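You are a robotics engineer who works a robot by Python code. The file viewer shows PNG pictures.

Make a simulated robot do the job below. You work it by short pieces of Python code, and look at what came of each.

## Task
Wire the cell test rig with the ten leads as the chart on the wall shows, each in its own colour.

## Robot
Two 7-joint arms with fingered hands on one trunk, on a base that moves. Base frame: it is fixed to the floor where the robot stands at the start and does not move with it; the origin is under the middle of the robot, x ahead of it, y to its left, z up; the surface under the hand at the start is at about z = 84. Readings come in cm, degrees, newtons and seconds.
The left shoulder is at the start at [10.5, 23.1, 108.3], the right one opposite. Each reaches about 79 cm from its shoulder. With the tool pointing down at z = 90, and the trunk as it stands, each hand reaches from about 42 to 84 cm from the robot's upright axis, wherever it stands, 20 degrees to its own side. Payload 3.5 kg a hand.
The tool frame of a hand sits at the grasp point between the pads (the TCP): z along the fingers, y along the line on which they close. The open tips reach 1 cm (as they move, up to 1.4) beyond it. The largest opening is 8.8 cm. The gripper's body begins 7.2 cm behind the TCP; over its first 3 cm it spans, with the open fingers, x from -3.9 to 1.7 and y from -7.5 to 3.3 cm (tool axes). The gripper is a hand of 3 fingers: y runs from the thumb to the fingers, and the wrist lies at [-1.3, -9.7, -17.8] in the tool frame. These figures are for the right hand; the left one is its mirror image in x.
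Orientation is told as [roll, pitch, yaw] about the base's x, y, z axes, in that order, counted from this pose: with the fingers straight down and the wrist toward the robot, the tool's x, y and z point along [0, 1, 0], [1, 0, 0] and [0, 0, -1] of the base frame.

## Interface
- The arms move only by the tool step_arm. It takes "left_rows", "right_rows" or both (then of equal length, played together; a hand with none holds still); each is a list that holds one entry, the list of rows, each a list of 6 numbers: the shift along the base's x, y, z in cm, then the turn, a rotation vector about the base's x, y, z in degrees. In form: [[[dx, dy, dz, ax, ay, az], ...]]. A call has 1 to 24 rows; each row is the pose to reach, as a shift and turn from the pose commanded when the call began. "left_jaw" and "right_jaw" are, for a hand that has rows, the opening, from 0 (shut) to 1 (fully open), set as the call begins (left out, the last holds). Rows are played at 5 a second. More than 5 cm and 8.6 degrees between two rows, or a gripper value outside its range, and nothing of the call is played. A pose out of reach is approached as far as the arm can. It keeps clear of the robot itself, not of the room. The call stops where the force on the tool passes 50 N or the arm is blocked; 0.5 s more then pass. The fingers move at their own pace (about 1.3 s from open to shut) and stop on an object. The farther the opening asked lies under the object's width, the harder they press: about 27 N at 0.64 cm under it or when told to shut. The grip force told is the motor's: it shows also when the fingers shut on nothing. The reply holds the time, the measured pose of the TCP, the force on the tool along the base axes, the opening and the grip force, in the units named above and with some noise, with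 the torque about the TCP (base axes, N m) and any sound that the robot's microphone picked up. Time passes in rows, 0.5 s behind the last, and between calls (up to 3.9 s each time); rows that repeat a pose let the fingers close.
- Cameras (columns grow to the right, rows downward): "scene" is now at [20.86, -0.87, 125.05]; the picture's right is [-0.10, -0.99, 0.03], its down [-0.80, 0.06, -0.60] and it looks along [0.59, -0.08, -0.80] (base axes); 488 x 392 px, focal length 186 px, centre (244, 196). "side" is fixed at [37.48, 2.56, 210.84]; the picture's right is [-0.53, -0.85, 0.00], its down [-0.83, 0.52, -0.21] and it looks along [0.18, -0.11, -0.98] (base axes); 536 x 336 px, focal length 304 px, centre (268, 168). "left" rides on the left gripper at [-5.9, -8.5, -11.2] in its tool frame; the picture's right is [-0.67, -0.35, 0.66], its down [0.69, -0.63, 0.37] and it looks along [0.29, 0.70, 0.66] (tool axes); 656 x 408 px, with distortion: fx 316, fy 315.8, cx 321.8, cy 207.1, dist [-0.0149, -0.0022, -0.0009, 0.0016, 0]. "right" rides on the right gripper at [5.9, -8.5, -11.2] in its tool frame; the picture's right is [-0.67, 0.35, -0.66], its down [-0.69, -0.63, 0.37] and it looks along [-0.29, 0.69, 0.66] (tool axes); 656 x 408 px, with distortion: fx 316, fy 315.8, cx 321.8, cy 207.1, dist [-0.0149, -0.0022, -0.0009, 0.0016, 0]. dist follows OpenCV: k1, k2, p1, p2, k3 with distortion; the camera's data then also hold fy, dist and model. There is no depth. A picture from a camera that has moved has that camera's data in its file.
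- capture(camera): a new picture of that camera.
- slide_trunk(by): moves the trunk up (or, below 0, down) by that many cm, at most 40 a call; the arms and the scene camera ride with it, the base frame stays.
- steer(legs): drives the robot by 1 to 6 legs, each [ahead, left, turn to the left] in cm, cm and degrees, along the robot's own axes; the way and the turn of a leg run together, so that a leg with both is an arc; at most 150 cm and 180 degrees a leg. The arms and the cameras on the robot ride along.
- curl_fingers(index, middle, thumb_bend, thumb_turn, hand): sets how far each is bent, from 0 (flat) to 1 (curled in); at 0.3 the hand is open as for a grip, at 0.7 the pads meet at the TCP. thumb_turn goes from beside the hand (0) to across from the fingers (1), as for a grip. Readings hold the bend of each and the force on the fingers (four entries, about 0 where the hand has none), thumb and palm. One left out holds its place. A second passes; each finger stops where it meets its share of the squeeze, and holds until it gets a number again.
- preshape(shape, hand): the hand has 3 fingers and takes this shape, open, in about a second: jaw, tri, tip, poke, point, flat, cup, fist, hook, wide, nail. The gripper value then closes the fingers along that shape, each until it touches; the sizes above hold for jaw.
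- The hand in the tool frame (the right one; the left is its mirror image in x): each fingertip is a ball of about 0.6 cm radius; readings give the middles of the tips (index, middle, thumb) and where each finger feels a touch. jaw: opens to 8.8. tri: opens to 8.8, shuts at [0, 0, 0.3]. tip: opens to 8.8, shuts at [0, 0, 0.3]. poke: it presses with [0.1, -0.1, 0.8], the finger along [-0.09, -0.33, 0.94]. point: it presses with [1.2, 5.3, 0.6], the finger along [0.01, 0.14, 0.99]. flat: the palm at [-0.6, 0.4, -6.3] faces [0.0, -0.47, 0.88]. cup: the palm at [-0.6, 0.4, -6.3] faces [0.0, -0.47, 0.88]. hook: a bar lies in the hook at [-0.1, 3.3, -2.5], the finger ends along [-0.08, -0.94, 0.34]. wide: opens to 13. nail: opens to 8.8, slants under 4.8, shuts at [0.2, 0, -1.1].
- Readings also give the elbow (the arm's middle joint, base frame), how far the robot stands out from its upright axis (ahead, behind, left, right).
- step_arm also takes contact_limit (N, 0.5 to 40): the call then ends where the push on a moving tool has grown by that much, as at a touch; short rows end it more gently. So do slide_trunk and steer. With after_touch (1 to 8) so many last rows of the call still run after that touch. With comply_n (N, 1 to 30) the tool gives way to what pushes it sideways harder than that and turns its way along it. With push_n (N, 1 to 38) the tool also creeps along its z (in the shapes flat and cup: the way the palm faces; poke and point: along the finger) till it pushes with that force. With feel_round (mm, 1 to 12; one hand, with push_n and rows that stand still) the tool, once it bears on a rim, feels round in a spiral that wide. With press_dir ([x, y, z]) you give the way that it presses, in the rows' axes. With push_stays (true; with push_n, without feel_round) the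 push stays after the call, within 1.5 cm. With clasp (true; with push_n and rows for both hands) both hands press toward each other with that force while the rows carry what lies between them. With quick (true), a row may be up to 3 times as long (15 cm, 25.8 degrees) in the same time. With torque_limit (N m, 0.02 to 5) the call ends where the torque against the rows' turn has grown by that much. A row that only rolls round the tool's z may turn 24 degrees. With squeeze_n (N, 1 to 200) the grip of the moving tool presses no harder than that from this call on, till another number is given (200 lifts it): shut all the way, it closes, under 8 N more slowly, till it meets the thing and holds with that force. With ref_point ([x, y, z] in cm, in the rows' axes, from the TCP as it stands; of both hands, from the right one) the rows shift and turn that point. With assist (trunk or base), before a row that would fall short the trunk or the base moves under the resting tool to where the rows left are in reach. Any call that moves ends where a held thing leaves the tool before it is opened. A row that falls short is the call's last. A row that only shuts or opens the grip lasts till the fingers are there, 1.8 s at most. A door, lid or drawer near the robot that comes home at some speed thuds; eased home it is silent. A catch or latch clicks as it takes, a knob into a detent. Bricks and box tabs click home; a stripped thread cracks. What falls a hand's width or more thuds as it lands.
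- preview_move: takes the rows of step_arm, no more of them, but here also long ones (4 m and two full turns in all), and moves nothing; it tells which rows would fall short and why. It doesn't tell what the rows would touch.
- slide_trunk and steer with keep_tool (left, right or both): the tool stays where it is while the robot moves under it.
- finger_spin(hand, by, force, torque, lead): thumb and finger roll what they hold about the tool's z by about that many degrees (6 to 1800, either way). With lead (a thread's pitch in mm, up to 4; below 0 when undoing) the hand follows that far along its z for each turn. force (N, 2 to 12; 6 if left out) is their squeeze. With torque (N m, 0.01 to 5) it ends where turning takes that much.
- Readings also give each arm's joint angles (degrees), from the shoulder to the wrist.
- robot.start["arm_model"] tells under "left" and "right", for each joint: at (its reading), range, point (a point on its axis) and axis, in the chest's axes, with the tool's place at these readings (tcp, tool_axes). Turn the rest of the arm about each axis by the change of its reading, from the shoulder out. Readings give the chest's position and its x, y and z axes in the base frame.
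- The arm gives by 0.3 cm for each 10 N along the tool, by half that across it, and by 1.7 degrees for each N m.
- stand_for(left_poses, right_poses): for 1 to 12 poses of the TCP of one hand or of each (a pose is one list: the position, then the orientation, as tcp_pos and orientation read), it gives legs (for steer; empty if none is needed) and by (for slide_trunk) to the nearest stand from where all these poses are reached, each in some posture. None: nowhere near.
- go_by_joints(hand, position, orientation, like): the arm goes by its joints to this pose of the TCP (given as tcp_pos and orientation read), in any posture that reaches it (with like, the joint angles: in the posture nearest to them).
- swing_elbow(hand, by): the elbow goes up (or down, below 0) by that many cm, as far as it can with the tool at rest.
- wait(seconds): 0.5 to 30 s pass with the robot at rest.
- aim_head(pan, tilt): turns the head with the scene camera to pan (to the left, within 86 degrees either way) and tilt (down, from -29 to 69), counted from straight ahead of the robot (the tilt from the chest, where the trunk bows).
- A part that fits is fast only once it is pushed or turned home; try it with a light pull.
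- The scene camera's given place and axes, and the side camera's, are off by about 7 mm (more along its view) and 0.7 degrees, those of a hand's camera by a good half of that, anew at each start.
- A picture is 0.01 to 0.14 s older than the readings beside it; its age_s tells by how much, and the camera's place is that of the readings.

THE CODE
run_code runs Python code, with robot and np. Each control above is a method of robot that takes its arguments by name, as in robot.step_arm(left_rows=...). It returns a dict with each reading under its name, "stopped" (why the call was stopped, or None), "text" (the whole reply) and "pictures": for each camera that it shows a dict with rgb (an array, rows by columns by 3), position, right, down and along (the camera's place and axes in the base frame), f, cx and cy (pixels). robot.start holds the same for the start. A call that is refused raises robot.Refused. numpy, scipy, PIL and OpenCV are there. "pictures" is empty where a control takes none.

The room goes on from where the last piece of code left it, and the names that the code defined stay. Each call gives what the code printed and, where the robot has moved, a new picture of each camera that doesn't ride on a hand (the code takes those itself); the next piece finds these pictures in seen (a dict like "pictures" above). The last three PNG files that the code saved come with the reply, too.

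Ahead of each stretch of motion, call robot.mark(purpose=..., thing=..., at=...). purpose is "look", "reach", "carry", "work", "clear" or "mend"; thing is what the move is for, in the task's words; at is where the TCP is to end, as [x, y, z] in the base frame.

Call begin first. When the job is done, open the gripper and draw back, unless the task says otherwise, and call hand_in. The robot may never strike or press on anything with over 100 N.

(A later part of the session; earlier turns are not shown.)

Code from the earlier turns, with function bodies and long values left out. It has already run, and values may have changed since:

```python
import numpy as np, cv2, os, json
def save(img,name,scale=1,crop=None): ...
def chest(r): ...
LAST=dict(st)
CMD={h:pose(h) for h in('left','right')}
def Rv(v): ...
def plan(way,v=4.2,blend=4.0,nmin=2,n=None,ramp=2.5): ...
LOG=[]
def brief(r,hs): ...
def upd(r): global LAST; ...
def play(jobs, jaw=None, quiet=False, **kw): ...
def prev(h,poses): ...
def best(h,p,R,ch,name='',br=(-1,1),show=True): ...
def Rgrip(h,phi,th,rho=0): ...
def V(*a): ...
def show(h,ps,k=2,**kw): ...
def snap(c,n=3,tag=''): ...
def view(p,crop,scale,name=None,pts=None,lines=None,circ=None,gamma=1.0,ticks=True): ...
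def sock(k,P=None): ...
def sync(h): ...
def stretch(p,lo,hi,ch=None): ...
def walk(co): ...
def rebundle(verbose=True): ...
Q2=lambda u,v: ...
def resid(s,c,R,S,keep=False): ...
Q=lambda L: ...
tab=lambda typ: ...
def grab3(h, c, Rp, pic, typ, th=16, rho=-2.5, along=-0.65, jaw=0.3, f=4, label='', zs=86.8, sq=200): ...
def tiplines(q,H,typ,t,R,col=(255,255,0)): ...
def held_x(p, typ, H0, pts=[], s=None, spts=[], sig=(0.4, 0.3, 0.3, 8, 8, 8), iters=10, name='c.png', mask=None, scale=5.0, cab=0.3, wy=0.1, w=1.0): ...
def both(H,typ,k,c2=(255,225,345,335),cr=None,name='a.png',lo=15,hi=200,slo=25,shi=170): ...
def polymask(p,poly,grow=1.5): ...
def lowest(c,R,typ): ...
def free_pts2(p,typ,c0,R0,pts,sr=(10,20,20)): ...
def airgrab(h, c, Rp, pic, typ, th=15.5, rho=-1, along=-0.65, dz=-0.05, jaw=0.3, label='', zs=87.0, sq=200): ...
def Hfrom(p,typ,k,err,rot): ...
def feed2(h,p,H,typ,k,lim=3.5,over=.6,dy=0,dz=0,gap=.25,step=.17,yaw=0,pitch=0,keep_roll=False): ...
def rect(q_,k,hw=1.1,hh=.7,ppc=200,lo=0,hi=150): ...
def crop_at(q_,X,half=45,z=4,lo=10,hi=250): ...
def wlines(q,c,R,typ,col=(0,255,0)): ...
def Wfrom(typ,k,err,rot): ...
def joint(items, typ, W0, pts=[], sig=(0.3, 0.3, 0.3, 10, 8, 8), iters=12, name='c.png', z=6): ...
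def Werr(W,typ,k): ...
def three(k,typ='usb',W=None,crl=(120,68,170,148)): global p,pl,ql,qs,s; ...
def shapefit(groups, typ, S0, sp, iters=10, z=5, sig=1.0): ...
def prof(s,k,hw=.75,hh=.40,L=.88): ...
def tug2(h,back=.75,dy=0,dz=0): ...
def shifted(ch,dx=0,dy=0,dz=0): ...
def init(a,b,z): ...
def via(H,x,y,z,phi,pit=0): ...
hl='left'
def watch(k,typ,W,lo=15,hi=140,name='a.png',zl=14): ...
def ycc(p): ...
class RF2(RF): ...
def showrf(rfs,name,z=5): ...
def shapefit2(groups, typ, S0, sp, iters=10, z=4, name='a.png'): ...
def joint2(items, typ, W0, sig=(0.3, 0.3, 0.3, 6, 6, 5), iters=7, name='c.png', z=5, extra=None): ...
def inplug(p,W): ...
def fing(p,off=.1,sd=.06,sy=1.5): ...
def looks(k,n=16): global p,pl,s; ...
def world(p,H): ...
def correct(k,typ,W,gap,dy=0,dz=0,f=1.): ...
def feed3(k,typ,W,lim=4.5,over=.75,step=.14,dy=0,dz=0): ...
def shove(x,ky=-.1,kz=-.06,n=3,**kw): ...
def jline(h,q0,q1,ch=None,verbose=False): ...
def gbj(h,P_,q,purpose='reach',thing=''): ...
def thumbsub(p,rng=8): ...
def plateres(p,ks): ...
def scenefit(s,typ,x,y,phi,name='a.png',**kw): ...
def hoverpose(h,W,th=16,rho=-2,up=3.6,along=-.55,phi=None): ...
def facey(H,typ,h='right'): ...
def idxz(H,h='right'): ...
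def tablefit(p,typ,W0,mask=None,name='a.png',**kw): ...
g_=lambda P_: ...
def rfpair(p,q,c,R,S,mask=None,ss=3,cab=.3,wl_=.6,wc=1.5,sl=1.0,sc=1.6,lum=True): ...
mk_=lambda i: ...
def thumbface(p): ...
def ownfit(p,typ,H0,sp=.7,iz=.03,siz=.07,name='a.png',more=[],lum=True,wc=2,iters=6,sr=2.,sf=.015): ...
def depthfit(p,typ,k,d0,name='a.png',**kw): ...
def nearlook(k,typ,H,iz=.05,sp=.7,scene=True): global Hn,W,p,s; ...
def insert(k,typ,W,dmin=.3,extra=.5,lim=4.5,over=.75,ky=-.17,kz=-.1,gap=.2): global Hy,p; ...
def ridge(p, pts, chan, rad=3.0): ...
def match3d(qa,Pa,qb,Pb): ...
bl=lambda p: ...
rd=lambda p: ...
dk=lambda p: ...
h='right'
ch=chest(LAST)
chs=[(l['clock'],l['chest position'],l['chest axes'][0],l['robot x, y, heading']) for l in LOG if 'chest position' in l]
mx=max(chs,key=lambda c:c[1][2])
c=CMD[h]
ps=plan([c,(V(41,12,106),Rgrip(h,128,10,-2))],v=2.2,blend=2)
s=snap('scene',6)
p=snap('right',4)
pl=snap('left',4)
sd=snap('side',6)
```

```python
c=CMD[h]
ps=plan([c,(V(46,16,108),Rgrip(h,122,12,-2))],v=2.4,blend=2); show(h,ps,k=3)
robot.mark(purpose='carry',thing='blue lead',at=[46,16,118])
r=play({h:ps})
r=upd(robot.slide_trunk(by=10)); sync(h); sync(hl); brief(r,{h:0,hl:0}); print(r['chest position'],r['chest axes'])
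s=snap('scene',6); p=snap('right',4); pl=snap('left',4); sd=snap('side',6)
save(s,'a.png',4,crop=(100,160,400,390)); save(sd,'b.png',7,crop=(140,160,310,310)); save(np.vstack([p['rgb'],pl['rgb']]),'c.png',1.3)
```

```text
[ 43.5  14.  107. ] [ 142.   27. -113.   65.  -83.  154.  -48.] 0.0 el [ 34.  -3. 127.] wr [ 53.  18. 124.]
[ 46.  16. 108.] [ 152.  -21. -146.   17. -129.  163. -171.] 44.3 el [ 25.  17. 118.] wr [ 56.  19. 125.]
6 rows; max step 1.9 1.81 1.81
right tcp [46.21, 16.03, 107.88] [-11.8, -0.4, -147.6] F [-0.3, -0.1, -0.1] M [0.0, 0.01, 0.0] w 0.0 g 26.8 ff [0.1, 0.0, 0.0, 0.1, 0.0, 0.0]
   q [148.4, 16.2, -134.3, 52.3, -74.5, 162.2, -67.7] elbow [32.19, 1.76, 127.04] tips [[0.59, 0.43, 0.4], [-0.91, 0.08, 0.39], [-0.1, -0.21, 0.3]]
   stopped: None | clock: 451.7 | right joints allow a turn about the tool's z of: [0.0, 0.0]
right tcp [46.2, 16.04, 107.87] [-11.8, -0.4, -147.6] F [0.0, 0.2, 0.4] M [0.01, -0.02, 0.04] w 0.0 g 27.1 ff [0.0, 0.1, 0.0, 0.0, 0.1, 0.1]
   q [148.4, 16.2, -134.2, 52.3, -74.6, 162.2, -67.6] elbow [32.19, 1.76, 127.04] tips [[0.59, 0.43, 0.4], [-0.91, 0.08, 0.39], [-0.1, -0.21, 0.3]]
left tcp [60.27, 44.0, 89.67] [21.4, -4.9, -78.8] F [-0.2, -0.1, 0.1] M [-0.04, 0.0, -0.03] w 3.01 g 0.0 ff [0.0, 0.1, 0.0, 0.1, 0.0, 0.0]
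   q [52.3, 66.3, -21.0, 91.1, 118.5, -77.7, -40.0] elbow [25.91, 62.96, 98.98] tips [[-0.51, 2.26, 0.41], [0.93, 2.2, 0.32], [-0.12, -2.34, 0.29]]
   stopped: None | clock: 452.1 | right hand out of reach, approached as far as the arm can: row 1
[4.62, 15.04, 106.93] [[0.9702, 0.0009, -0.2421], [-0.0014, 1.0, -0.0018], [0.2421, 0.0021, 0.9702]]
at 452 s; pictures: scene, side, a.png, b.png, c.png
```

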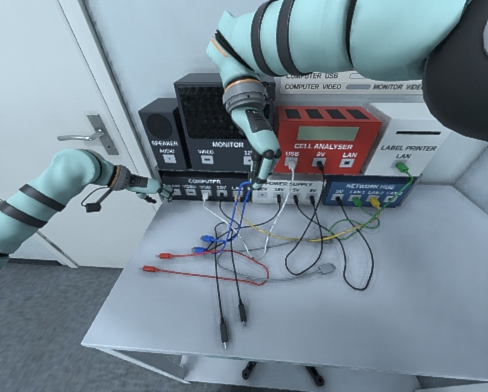

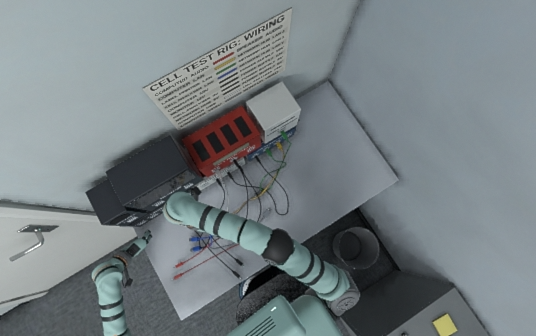

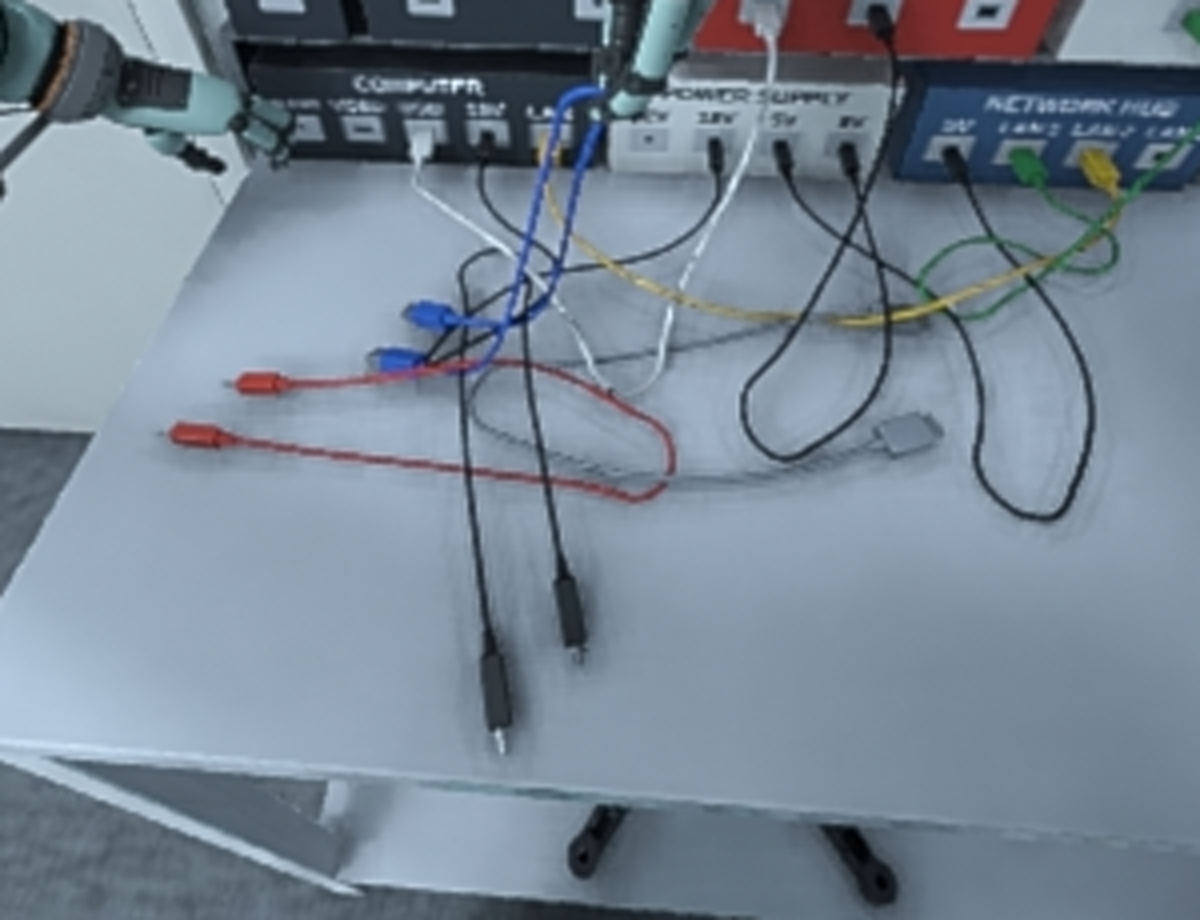

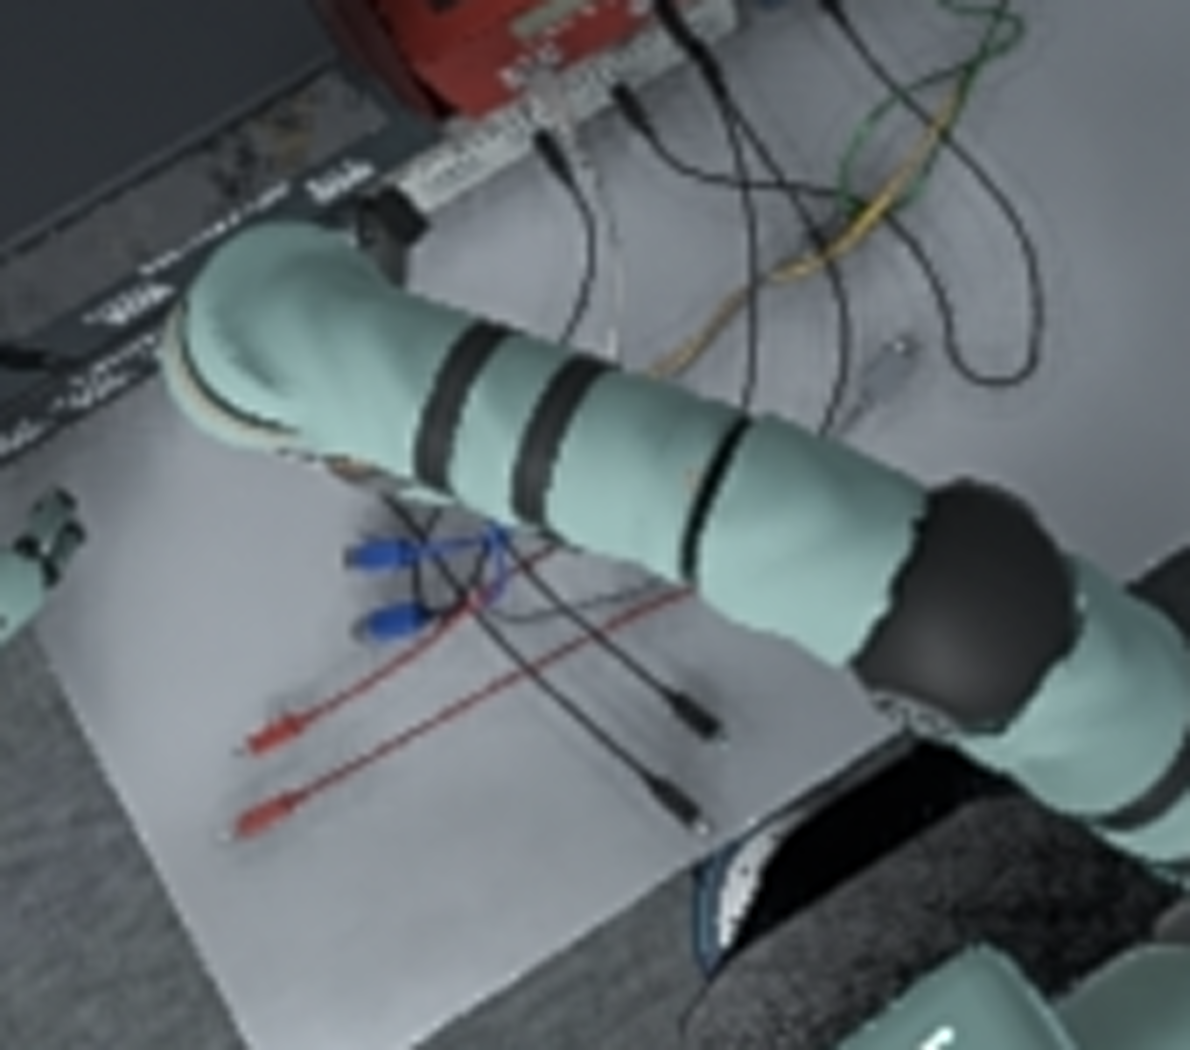

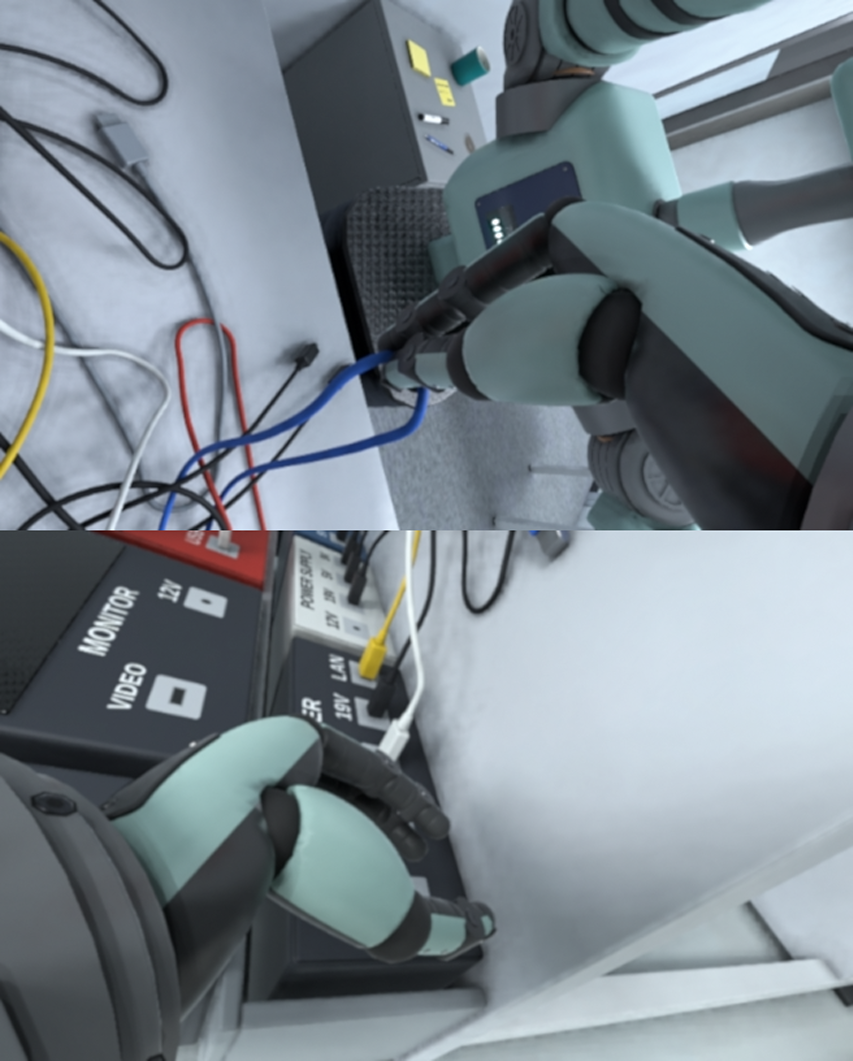

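```python
ch=chest(LAST); chU=(V(1.01,15.03,116.7),Rv([0,7,0]))
for ph,th,rho in [(115,30,-2),(115,45,-2),(100,45,-2),(115,30,15),(115,30,-15),(100,60,-2),(85,45,-2)]:
    R=Rgrip(h,ph,th,rho); print((ph,th,rho),'z',R[:,2].round(2))
    best(h,V(45,16,109),R,ch,name='  109',br=(1,)); best(h,V(45,16,119),R,ch,name='  119',br=(1,)); best(h,V(45,16,119),R,chU,name='  119U',br=(1,))
```

```text
(115, 30, -2) z [-0.24  0.44 -0.87]
  109 r | m14 [139, 29, -116, 58, -62, 150, -46] el[35, -5, 125] J7 -68..-36
  119 r | none
  119U r | none
(115, 45, -2) z [-0.32  0.63 -0.71]
  109 r | m21 [132, 35, -109, 61, -54, 143, -45] el[37, -9, 123] J7 -74..-30
  119 r | none
  119U r | none
(100, 45, -2) z [-0.15  0.69 -0.71]
  109 r | m47 [121, 45, -86, 73, -50, 117, -7] el[38, -15, 120] J7 -42..5
  119 r | m28 [132, 42, -90, 58, -52, 136, -14] el[36, -12, 125] J7 -49..-1
  119U r | m36 [122, 36, -105, 58, -44, 128, -26] el[34, -10, 132] J7 -50..-10
(115, 30, 15) z [-0.01  0.55 -0.84]
  109 r | m39 [131, 42, -90, 75, -67, 123, -18] el[36, -12, 124] J7 -49..-14
  119 r | m18 [152, 34, -118, 56, -59, 146, -47] el[31, -6, 131] J7 -67..-37
  119U r | m37 [132, 33, -109, 61, -58, 127, -36] el[31, -8, 136] J7 -56..-28
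(115, 30, -15) z [-0.41  0.36 -0.84]
  109 r | none
  119 r | none
  119U r | none
(100, 60, -2) z [-0.17  0.85 -0.5 ]
  109 r | m55 [112, 49, -80, 78, -42, 109, -11] el[38, -18, 116] J7 -52..5
  119 r | m42 [125, 47, -83, 66, -40, 122, -12] el[37, -15, 122] J7 -58..7
  119U r | m44 [111, 41, -91, 63, -41, 120, -25] el[35, -14, 128] J7 -58..-7
(85, 45, -2) z [ 0.04  0.71 -0.71]
  109 r | m59 [107, 50, -64, 85, -57, 100, 23] el[38, -19, 115] J7 -26..31
  119 r | m50 [117, 47, -60, 72, -60, 114, 24] el[38, -16, 119] J7 -24..29
  119U r | m60 [110, 46, -81, 73, -47, 104, 9] el[34, -17, 129] J7 -30..20
at 452 s; pictures: none, as the robot has not moved
```

```python
for P,o in [((45,16,120),(105,35,15)),((42,5,120),(105,35,15)),((38,-10,120),(105,35,15)),((38,-10,120),(105,35,25)),((42,-22,119),(105,35,15)),((42,-22,119),(105,35,25)),((42,-22,119),(100,20,30)),((46,-30,114),(100,20,20)),((40,-32,100),(100,10,10)),((32,-35,87),(100,0,0))]:
    best(h,V(*P),Rgrip(h,*o),ch,name=str((P,o)),br=(1,))
c=CMD[h]
ps=plan([c,(V(45,16,120),Rgrip(h,107,33,16))],v=2.6,blend=2); show(h,ps,k=1); prev(h,ps)
```

```text
((45, 16, 120), (105, 35, 15)) r | m28 [138, 42, -87, 61, -67, 136, -18] el[34, -11, 127] J7 -49..-13
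((42, 5, 120), (105, 35, 15)) r | m27 [143, 62, -96, 80, -65, 137, -24] el[30, -21, 128] J7 -49..-15
((38, -10, 120), (105, 35, 15)) r | m2 [166, 80, -129, 87, -86, 162, -63] el[20, -28, 129] J7 -64..-62
((38, -10, 120), (105, 35, 25)) r | m13 [154, 89, -107, 93, -83, 151, -47] el[20, -31, 126] J7 -49..-45
((42, -22, 119), (105, 35, 15)) r | none
((42, -22, 119), (105, 35, 25)) r | none
((42, -22, 119), (100, 20, 30)) r | none
((46, -30, 114), (100, 20, 20)) r | none
((40, -32, 100), (100, 10, 10)) r | m14 [143, 100, -130, 91, -122, 150, -64] el[18, -35, 120] J7 -72..-60
((32, -35, 87), (100, 0, 0)) r | m34 [104, 108, -110, 109, -122, 130, -40] el[15, -37, 116] J7 -58..-37
[ 46.2  16.  108.3] [ 146.   18. -129.   50.  -81.  163.  -68.] 1.5 el [ 33.   1. 126.] wr [ 56.  19. 126.]
[ 46.1  16.  109.4] [ 143.   22. -118.   52.  -85.  163.  -60.] 0.1 el [ 34.  -1. 126.] wr [ 55.  18. 127.]
[ 45.9  16.  111.2] [ 142.   27. -111.   54.  -83.  158.  -51.] 0.0 el [ 34.  -3. 127.] wr [ 55.  17. 129.]
[ 45.7  16.  113.1] [ 141.   30. -104.   55.  -81.  154.  -43.] 0.0 el [ 34.  -5. 127.] wr [ 55.  15. 131.]
[ 45.5  16.  114.9] [140.  34. -99.  57. -78. 150. -36.] 0.0 el [ 34.  -7. 127.] wr [ 54.  13. 133.]
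[ 45.3  16.  116.7] [140.  36. -94.  58. -76. 146. -30.] 0.0 el [ 34.  -8. 127.] wr [ 53.  12. 135.]
[ 45.1  16.  118.6] [139.  39. -89.  59. -74. 142. -24.] 0.0 el [ 34. -10. 127.] wr [ 53.  10. 136.]
[ 45.   16.  119.7] [138.  40. -86.  60. -73. 140. -21.] 0.0 el [ 34. -10. 127.] wr [ 52.   9. 137.]
[ 45.  16. 120.] [138.  41. -84.  60. -73. 139. -20.] 0.0 el [ 34. -11. 127.] wr [ 52.   9. 138.]
9 rows; max step 1.9 4.57 4.57
every row is in reach
right fingertips at the last pose, as now bent (base frame): [[44.8, 15.6, 119.2], [44.5, 16.8, 120.1], [45.1, 16.2, 119.8]]
at 452 s; pictures: scene, side
```

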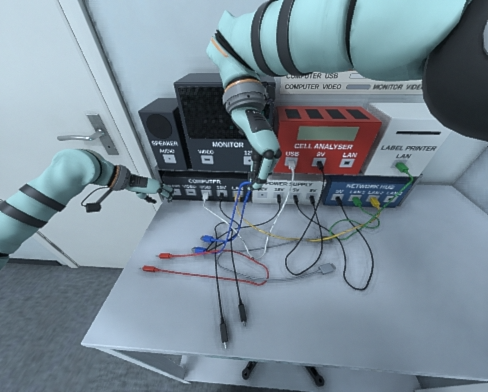

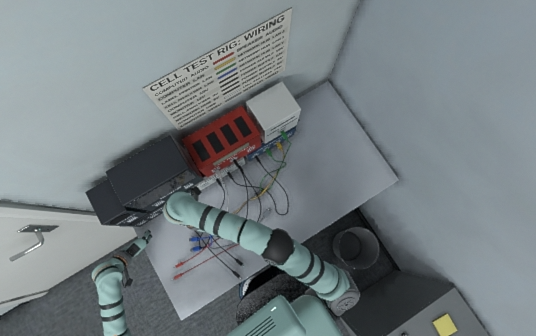

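```python
ps=plan([c,(V(45.8,16,110),Rgrip(h,114,21,6)),(V(45,16,120),Rgrip(h,105,33,16))],v=2.4,blend=2)
robot.mark(purpose='carry',thing='blue lead',at=[45,16,120])
r=play({h:ps},contact_limit=6)
s=snap('scene',6); p=snap('right',4); sd=snap('side',6)
save(s,'a.png',4,crop=(100,100,400,370)); save(sd,'b.png',7,crop=(140,160,310,310)); save(p,'c.png',1.6)
```

```text
right tcp [44.99, 15.99, 119.91] [-32.8, 16.0, -164.9] F [0.7, 0.4, -0.5] M [-0.04, 0.03, -0.01] w 0.0 g 27.2 ff [0.0, 0.0, 0.0, 0.0, 0.0, 0.0]
   q [152.8, 39.9, -114.8, 62.7, -47.5, 130.5, -27.2] elbow [30.05, -9.55, 132.05] tips [[0.59, 0.43, 0.4], [-0.91, 0.08, 0.39], [-0.1, -0.21, 0.3]]
   stopped: None | clock: 457.6 | right joints allow a turn about the tool's z of: [140.0, -220.0]
at 458 s; pictures: scene, side, a.png, b.png, c.png
```

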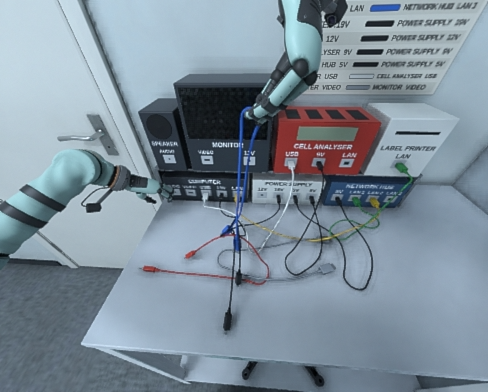

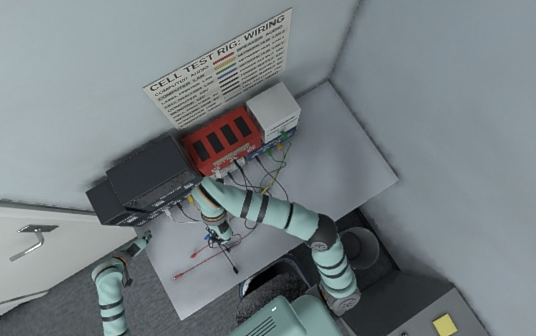

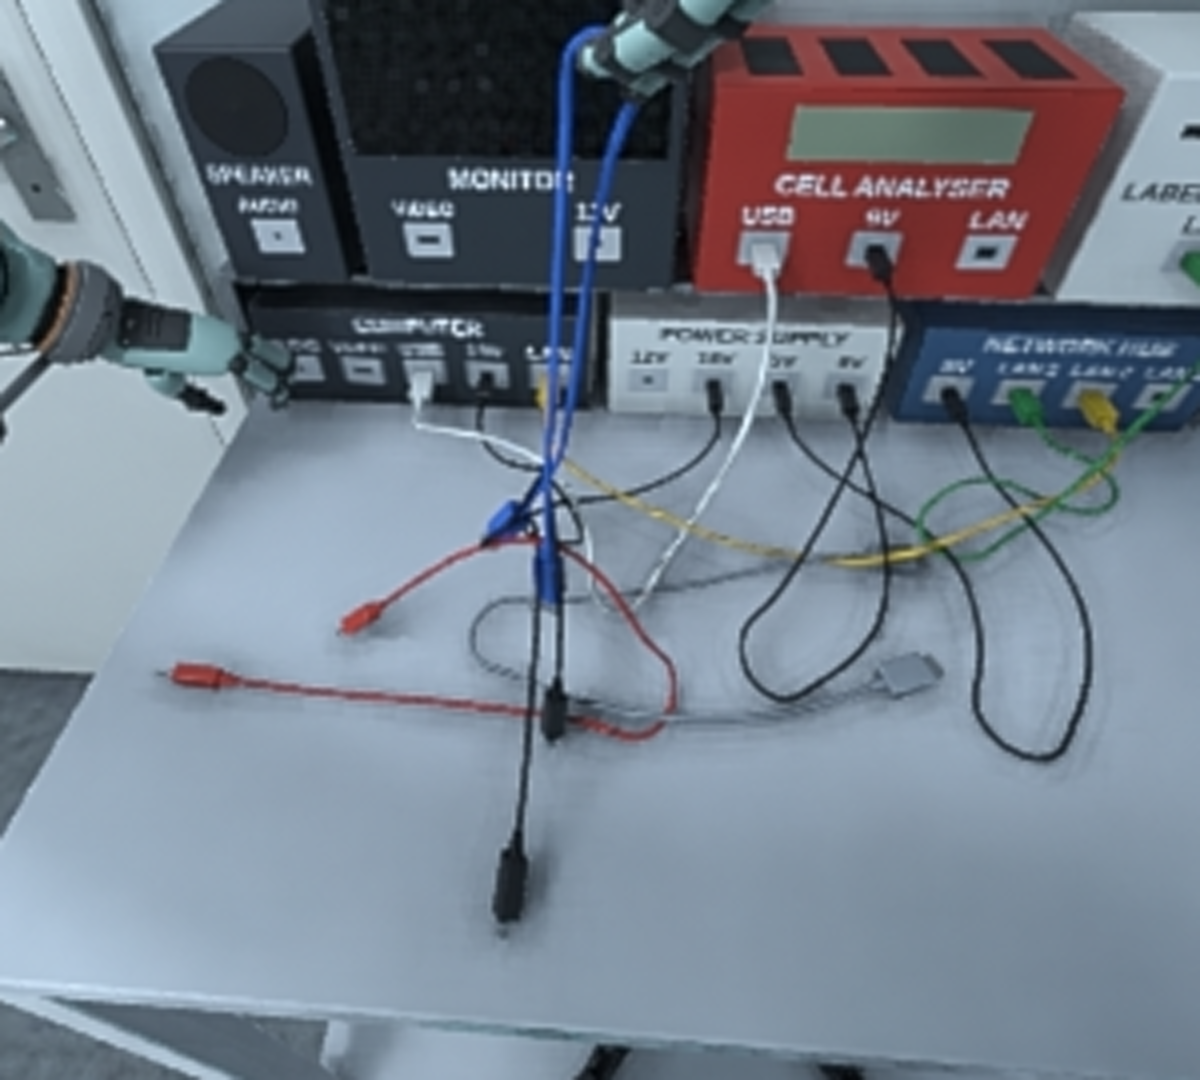

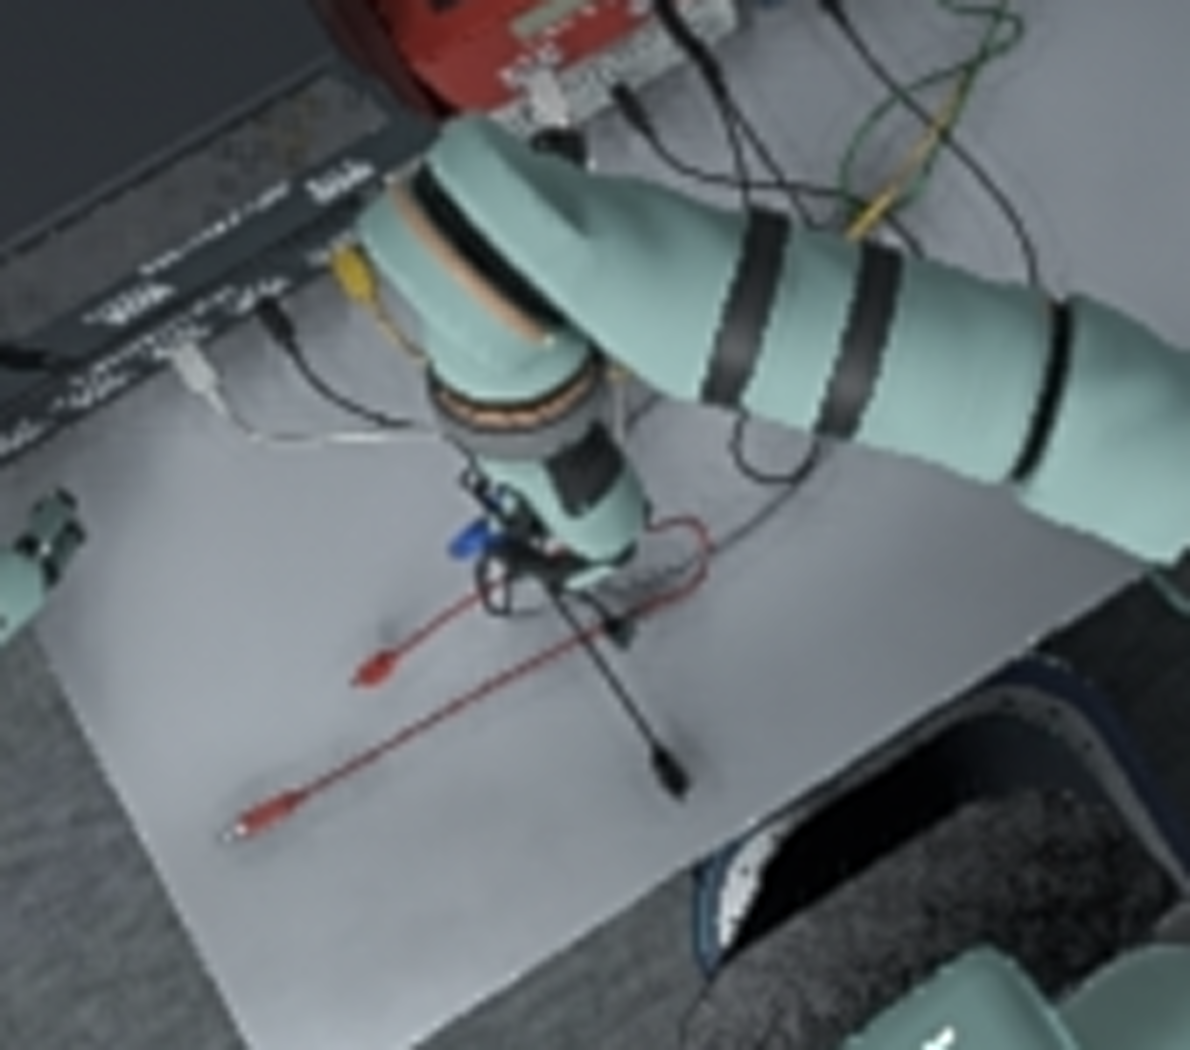

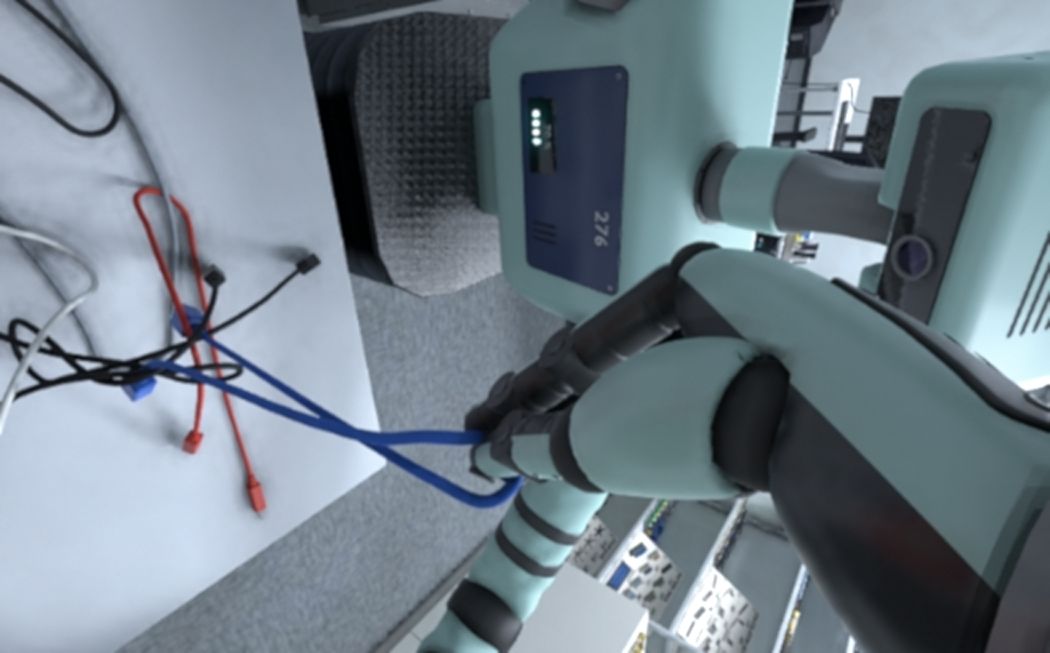

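```python
s=snap('scene',30); p=snap('right',20); pl=snap('left',8)
save(view(stretch(s,10,200),(195,195,285,290),13),'a.png'); save(view(g_(p),(0,160,190,300),8),'b.png'); save(pl,'c.png',1.6)
print(robot.wait.__doc__ if hasattr(robot.wait,'__doc__') else '', LAST['right_wrist_force'])
```

```text
None [0.7, 0.4, -0.5]
at 458 s; pictures: a.png, b.png, c.png
```

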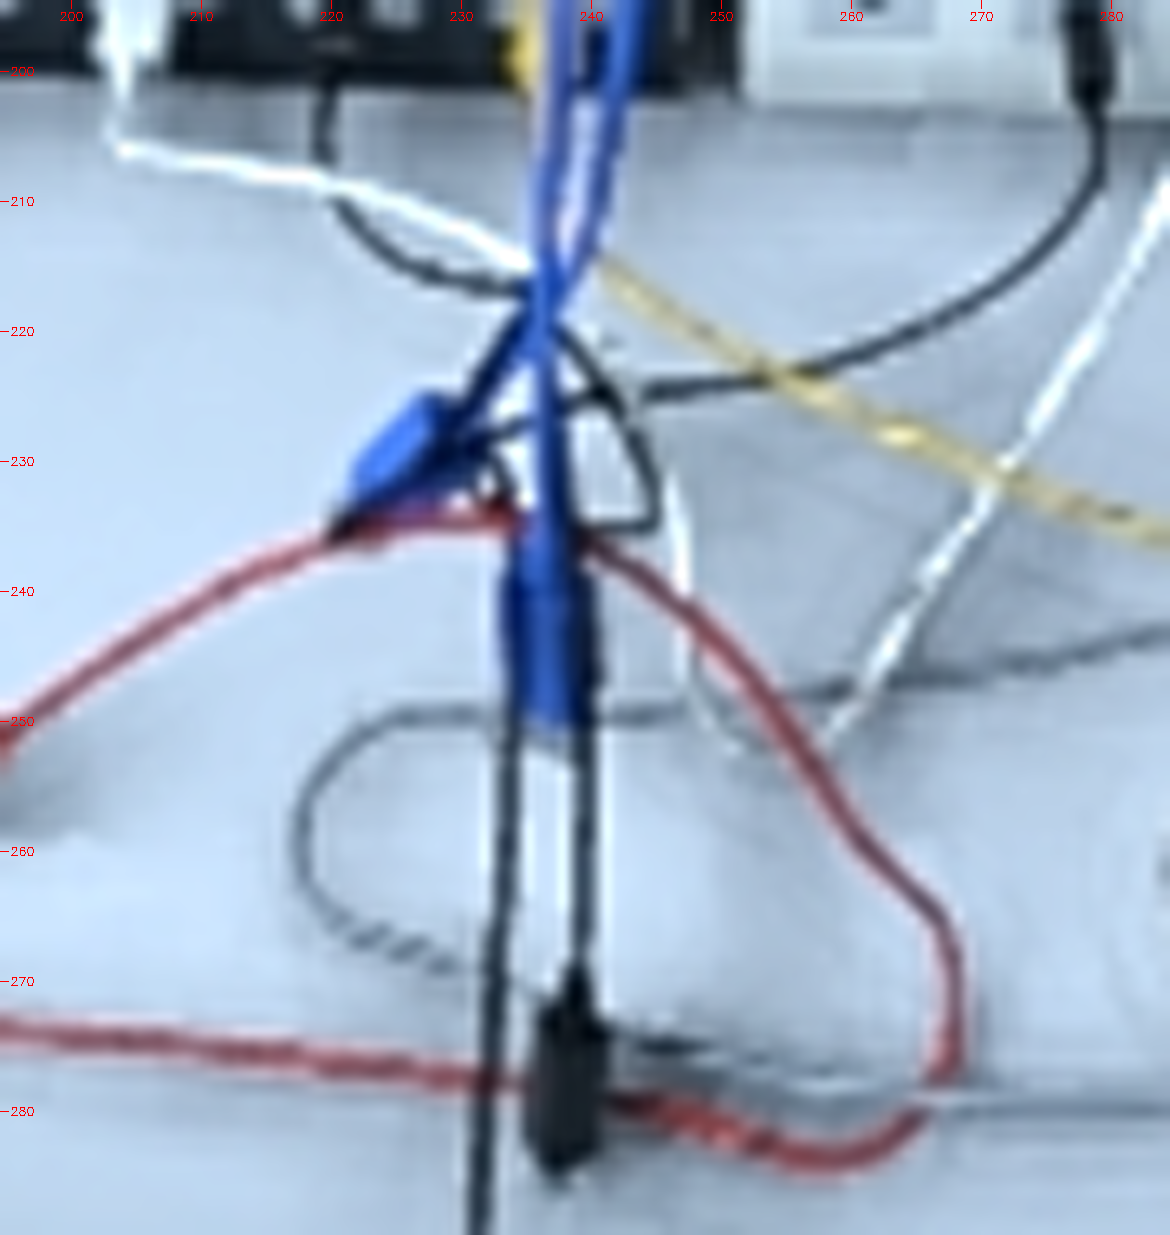

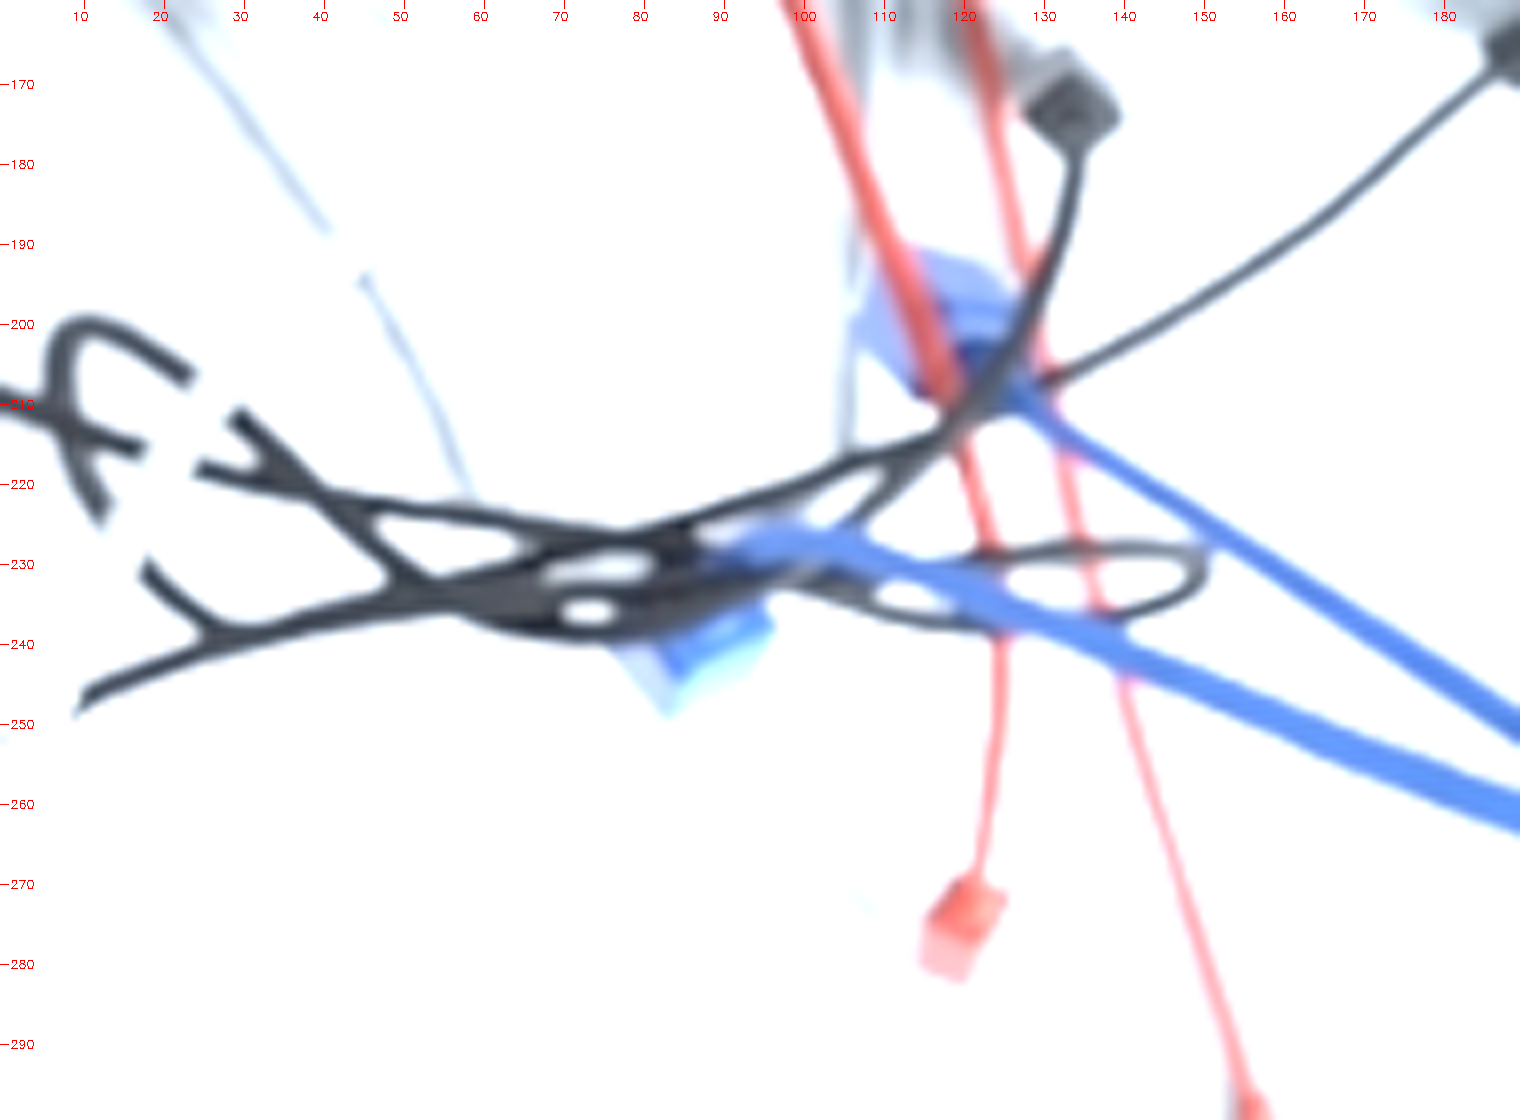

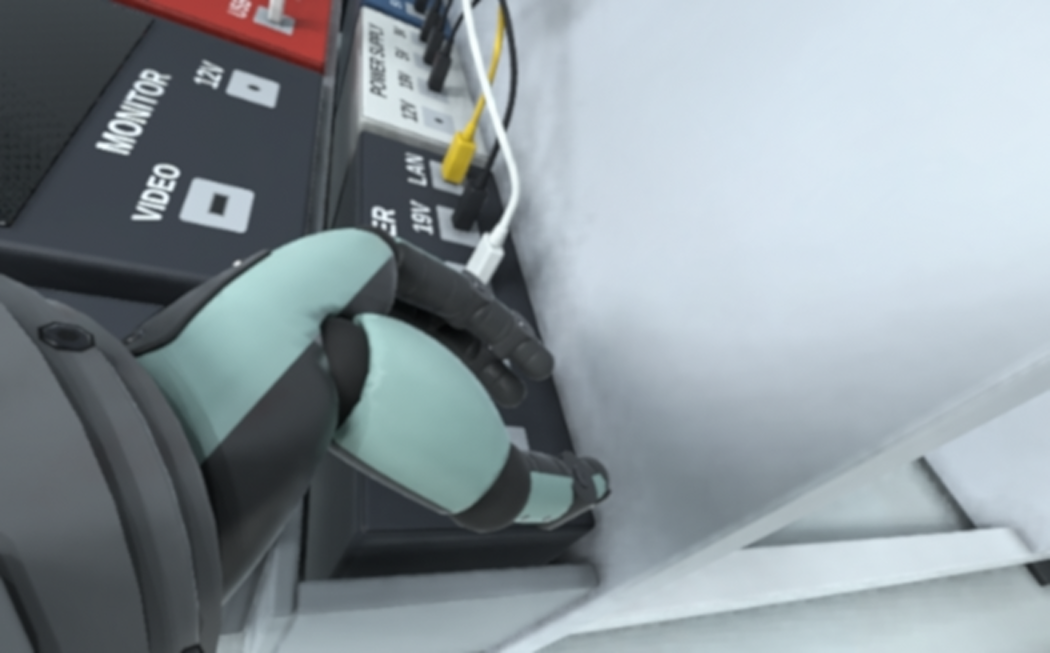

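```python
c=CMD[h]
offs=[(-1.7,-1.7,0),(1.7,1.7,.5),(-1.7,-1.7,-1),(1.7,1.7,1),(-1.7,-1.7,-.5),(1.2,1.2,1.5),(-1.5,-1.5,1.5),(-1.5,-1.5,1.5)]
ps=[(c[0]+V(*o),c[1]) for o in offs]; prev(h,ps)
robot.mark(purpose='mend',thing='blue lead (shed the snagged leads)',at=[43.5,14.5,121.5])
r=play({h:ps},quick=True); print([l for l in r['text'].split('\n') if 'heard' in l])
s=snap('scene',10); p=snap('right',6)
save(s,'a.png',4,crop=(100,100,400,370)); save(p,'c.png',2.4,crop=(0,60,400,360))
```

```text
every row is in reach
right fingertips at the last pose, as now bent (base frame): [[43.3, 14.1, 120.7], [43.0, 15.3, 121.6], [43.6, 14.7, 121.3]]
right tcp [43.24, 14.13, 121.58] [-32.8, 16.0, -164.9] F [0.7, -0.3, -0.9] M [0.01, 0.0, -0.02] w 0.0 g 26.4 ff [0.1, 0.0, 0.1, 0.0, 0.1, 0.1]
   q [153.5, 44.6, -110.7, 66.6, -50.5, 131.9, -24.6] elbow [29.37, -11.78, 132.65] tips [[0.59, 0.43, 0.4], [-0.91, 0.08, 0.39], [-0.1, -0.21, 0.3]]
   stopped: None | clock: 460.5 | right joints allow a turn about the tool's z of: [130.0, -220.0]
[]
at 461 s; pictures: scene, side, a.png, c.png
```

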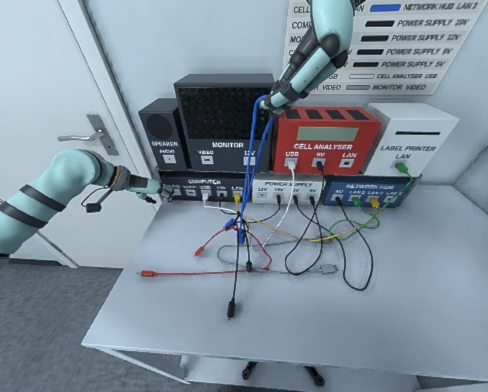

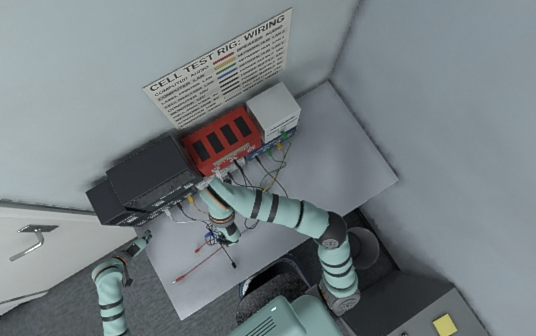

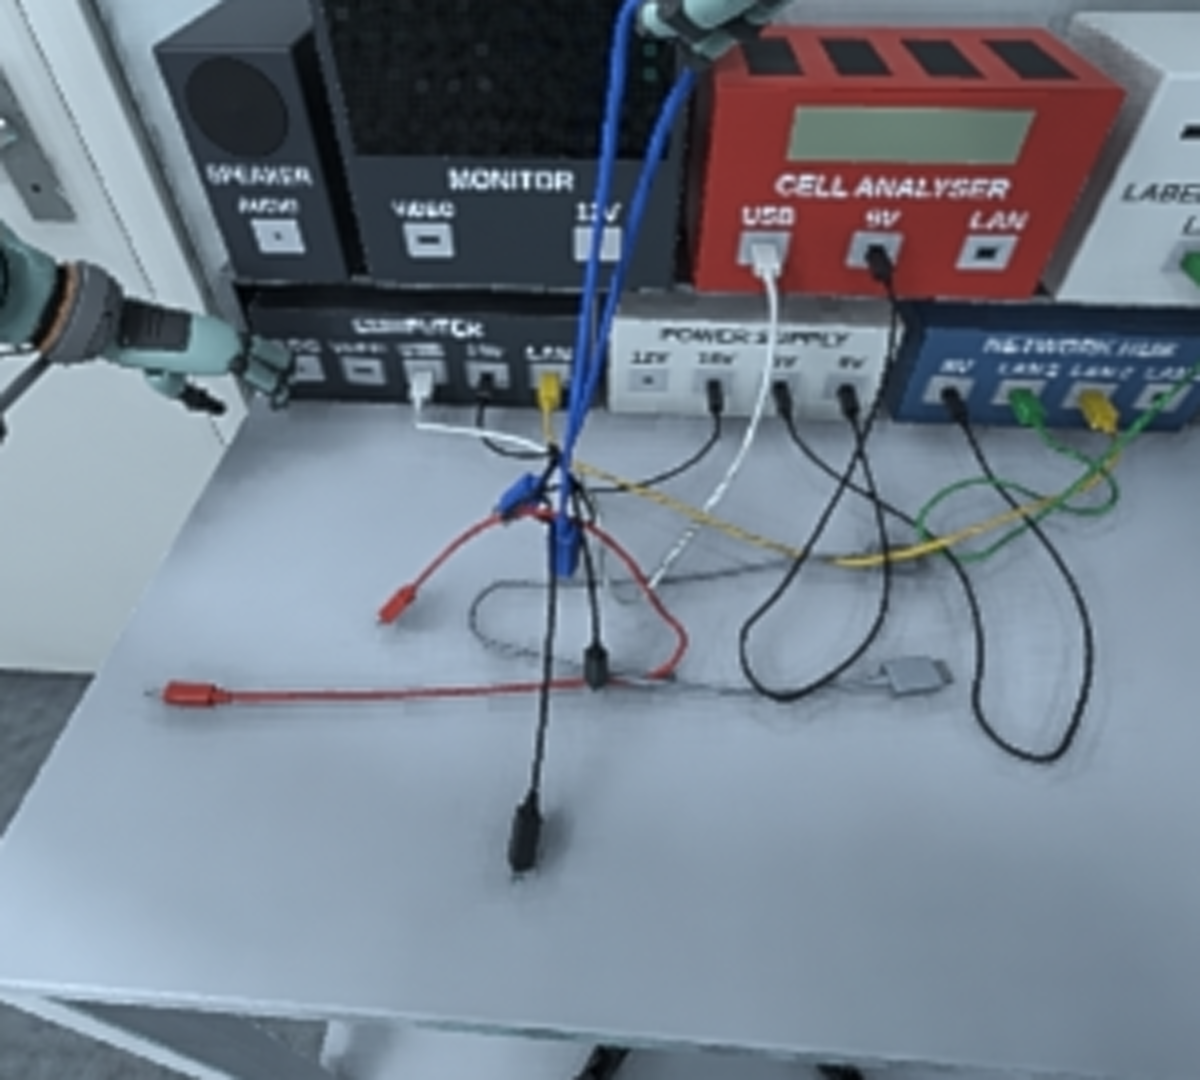

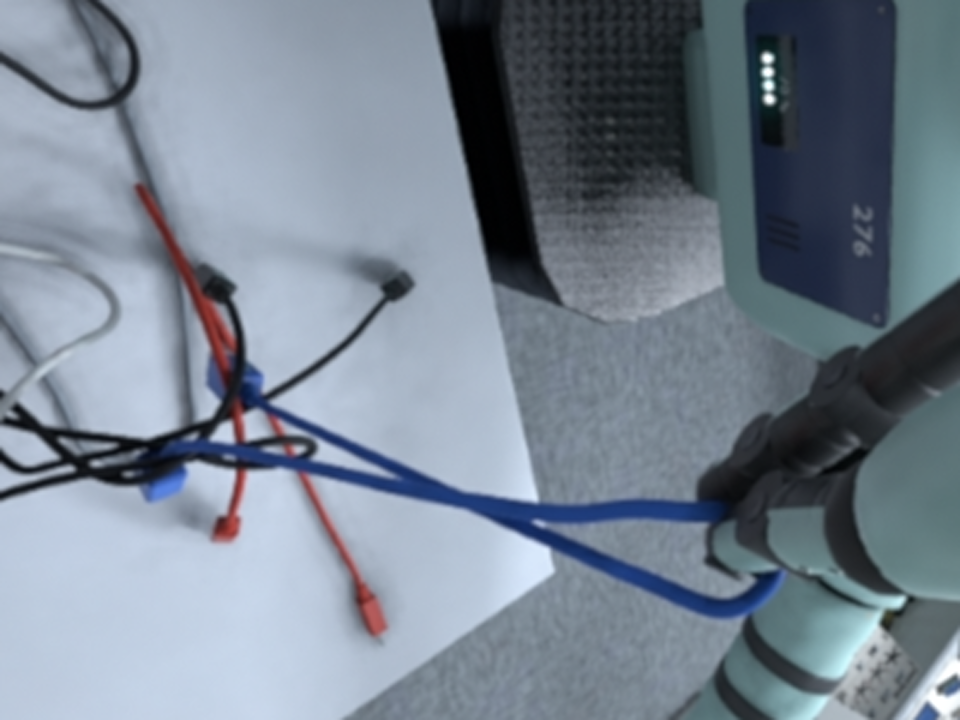

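```python
s=snap('scene',40); p=snap('right',30); sd=snap('side',20)
save(view(s,(195,195,285,290),13,gamma=.7),'a.png'); save(view(p,(0,150,180,300),9,gamma=.55),'b.png'); save(view(sd,(185,205,255,275),14,gamma=.8),'c.png')
```

```text
at 461 s; pictures: a.png, b.png, c.png
```

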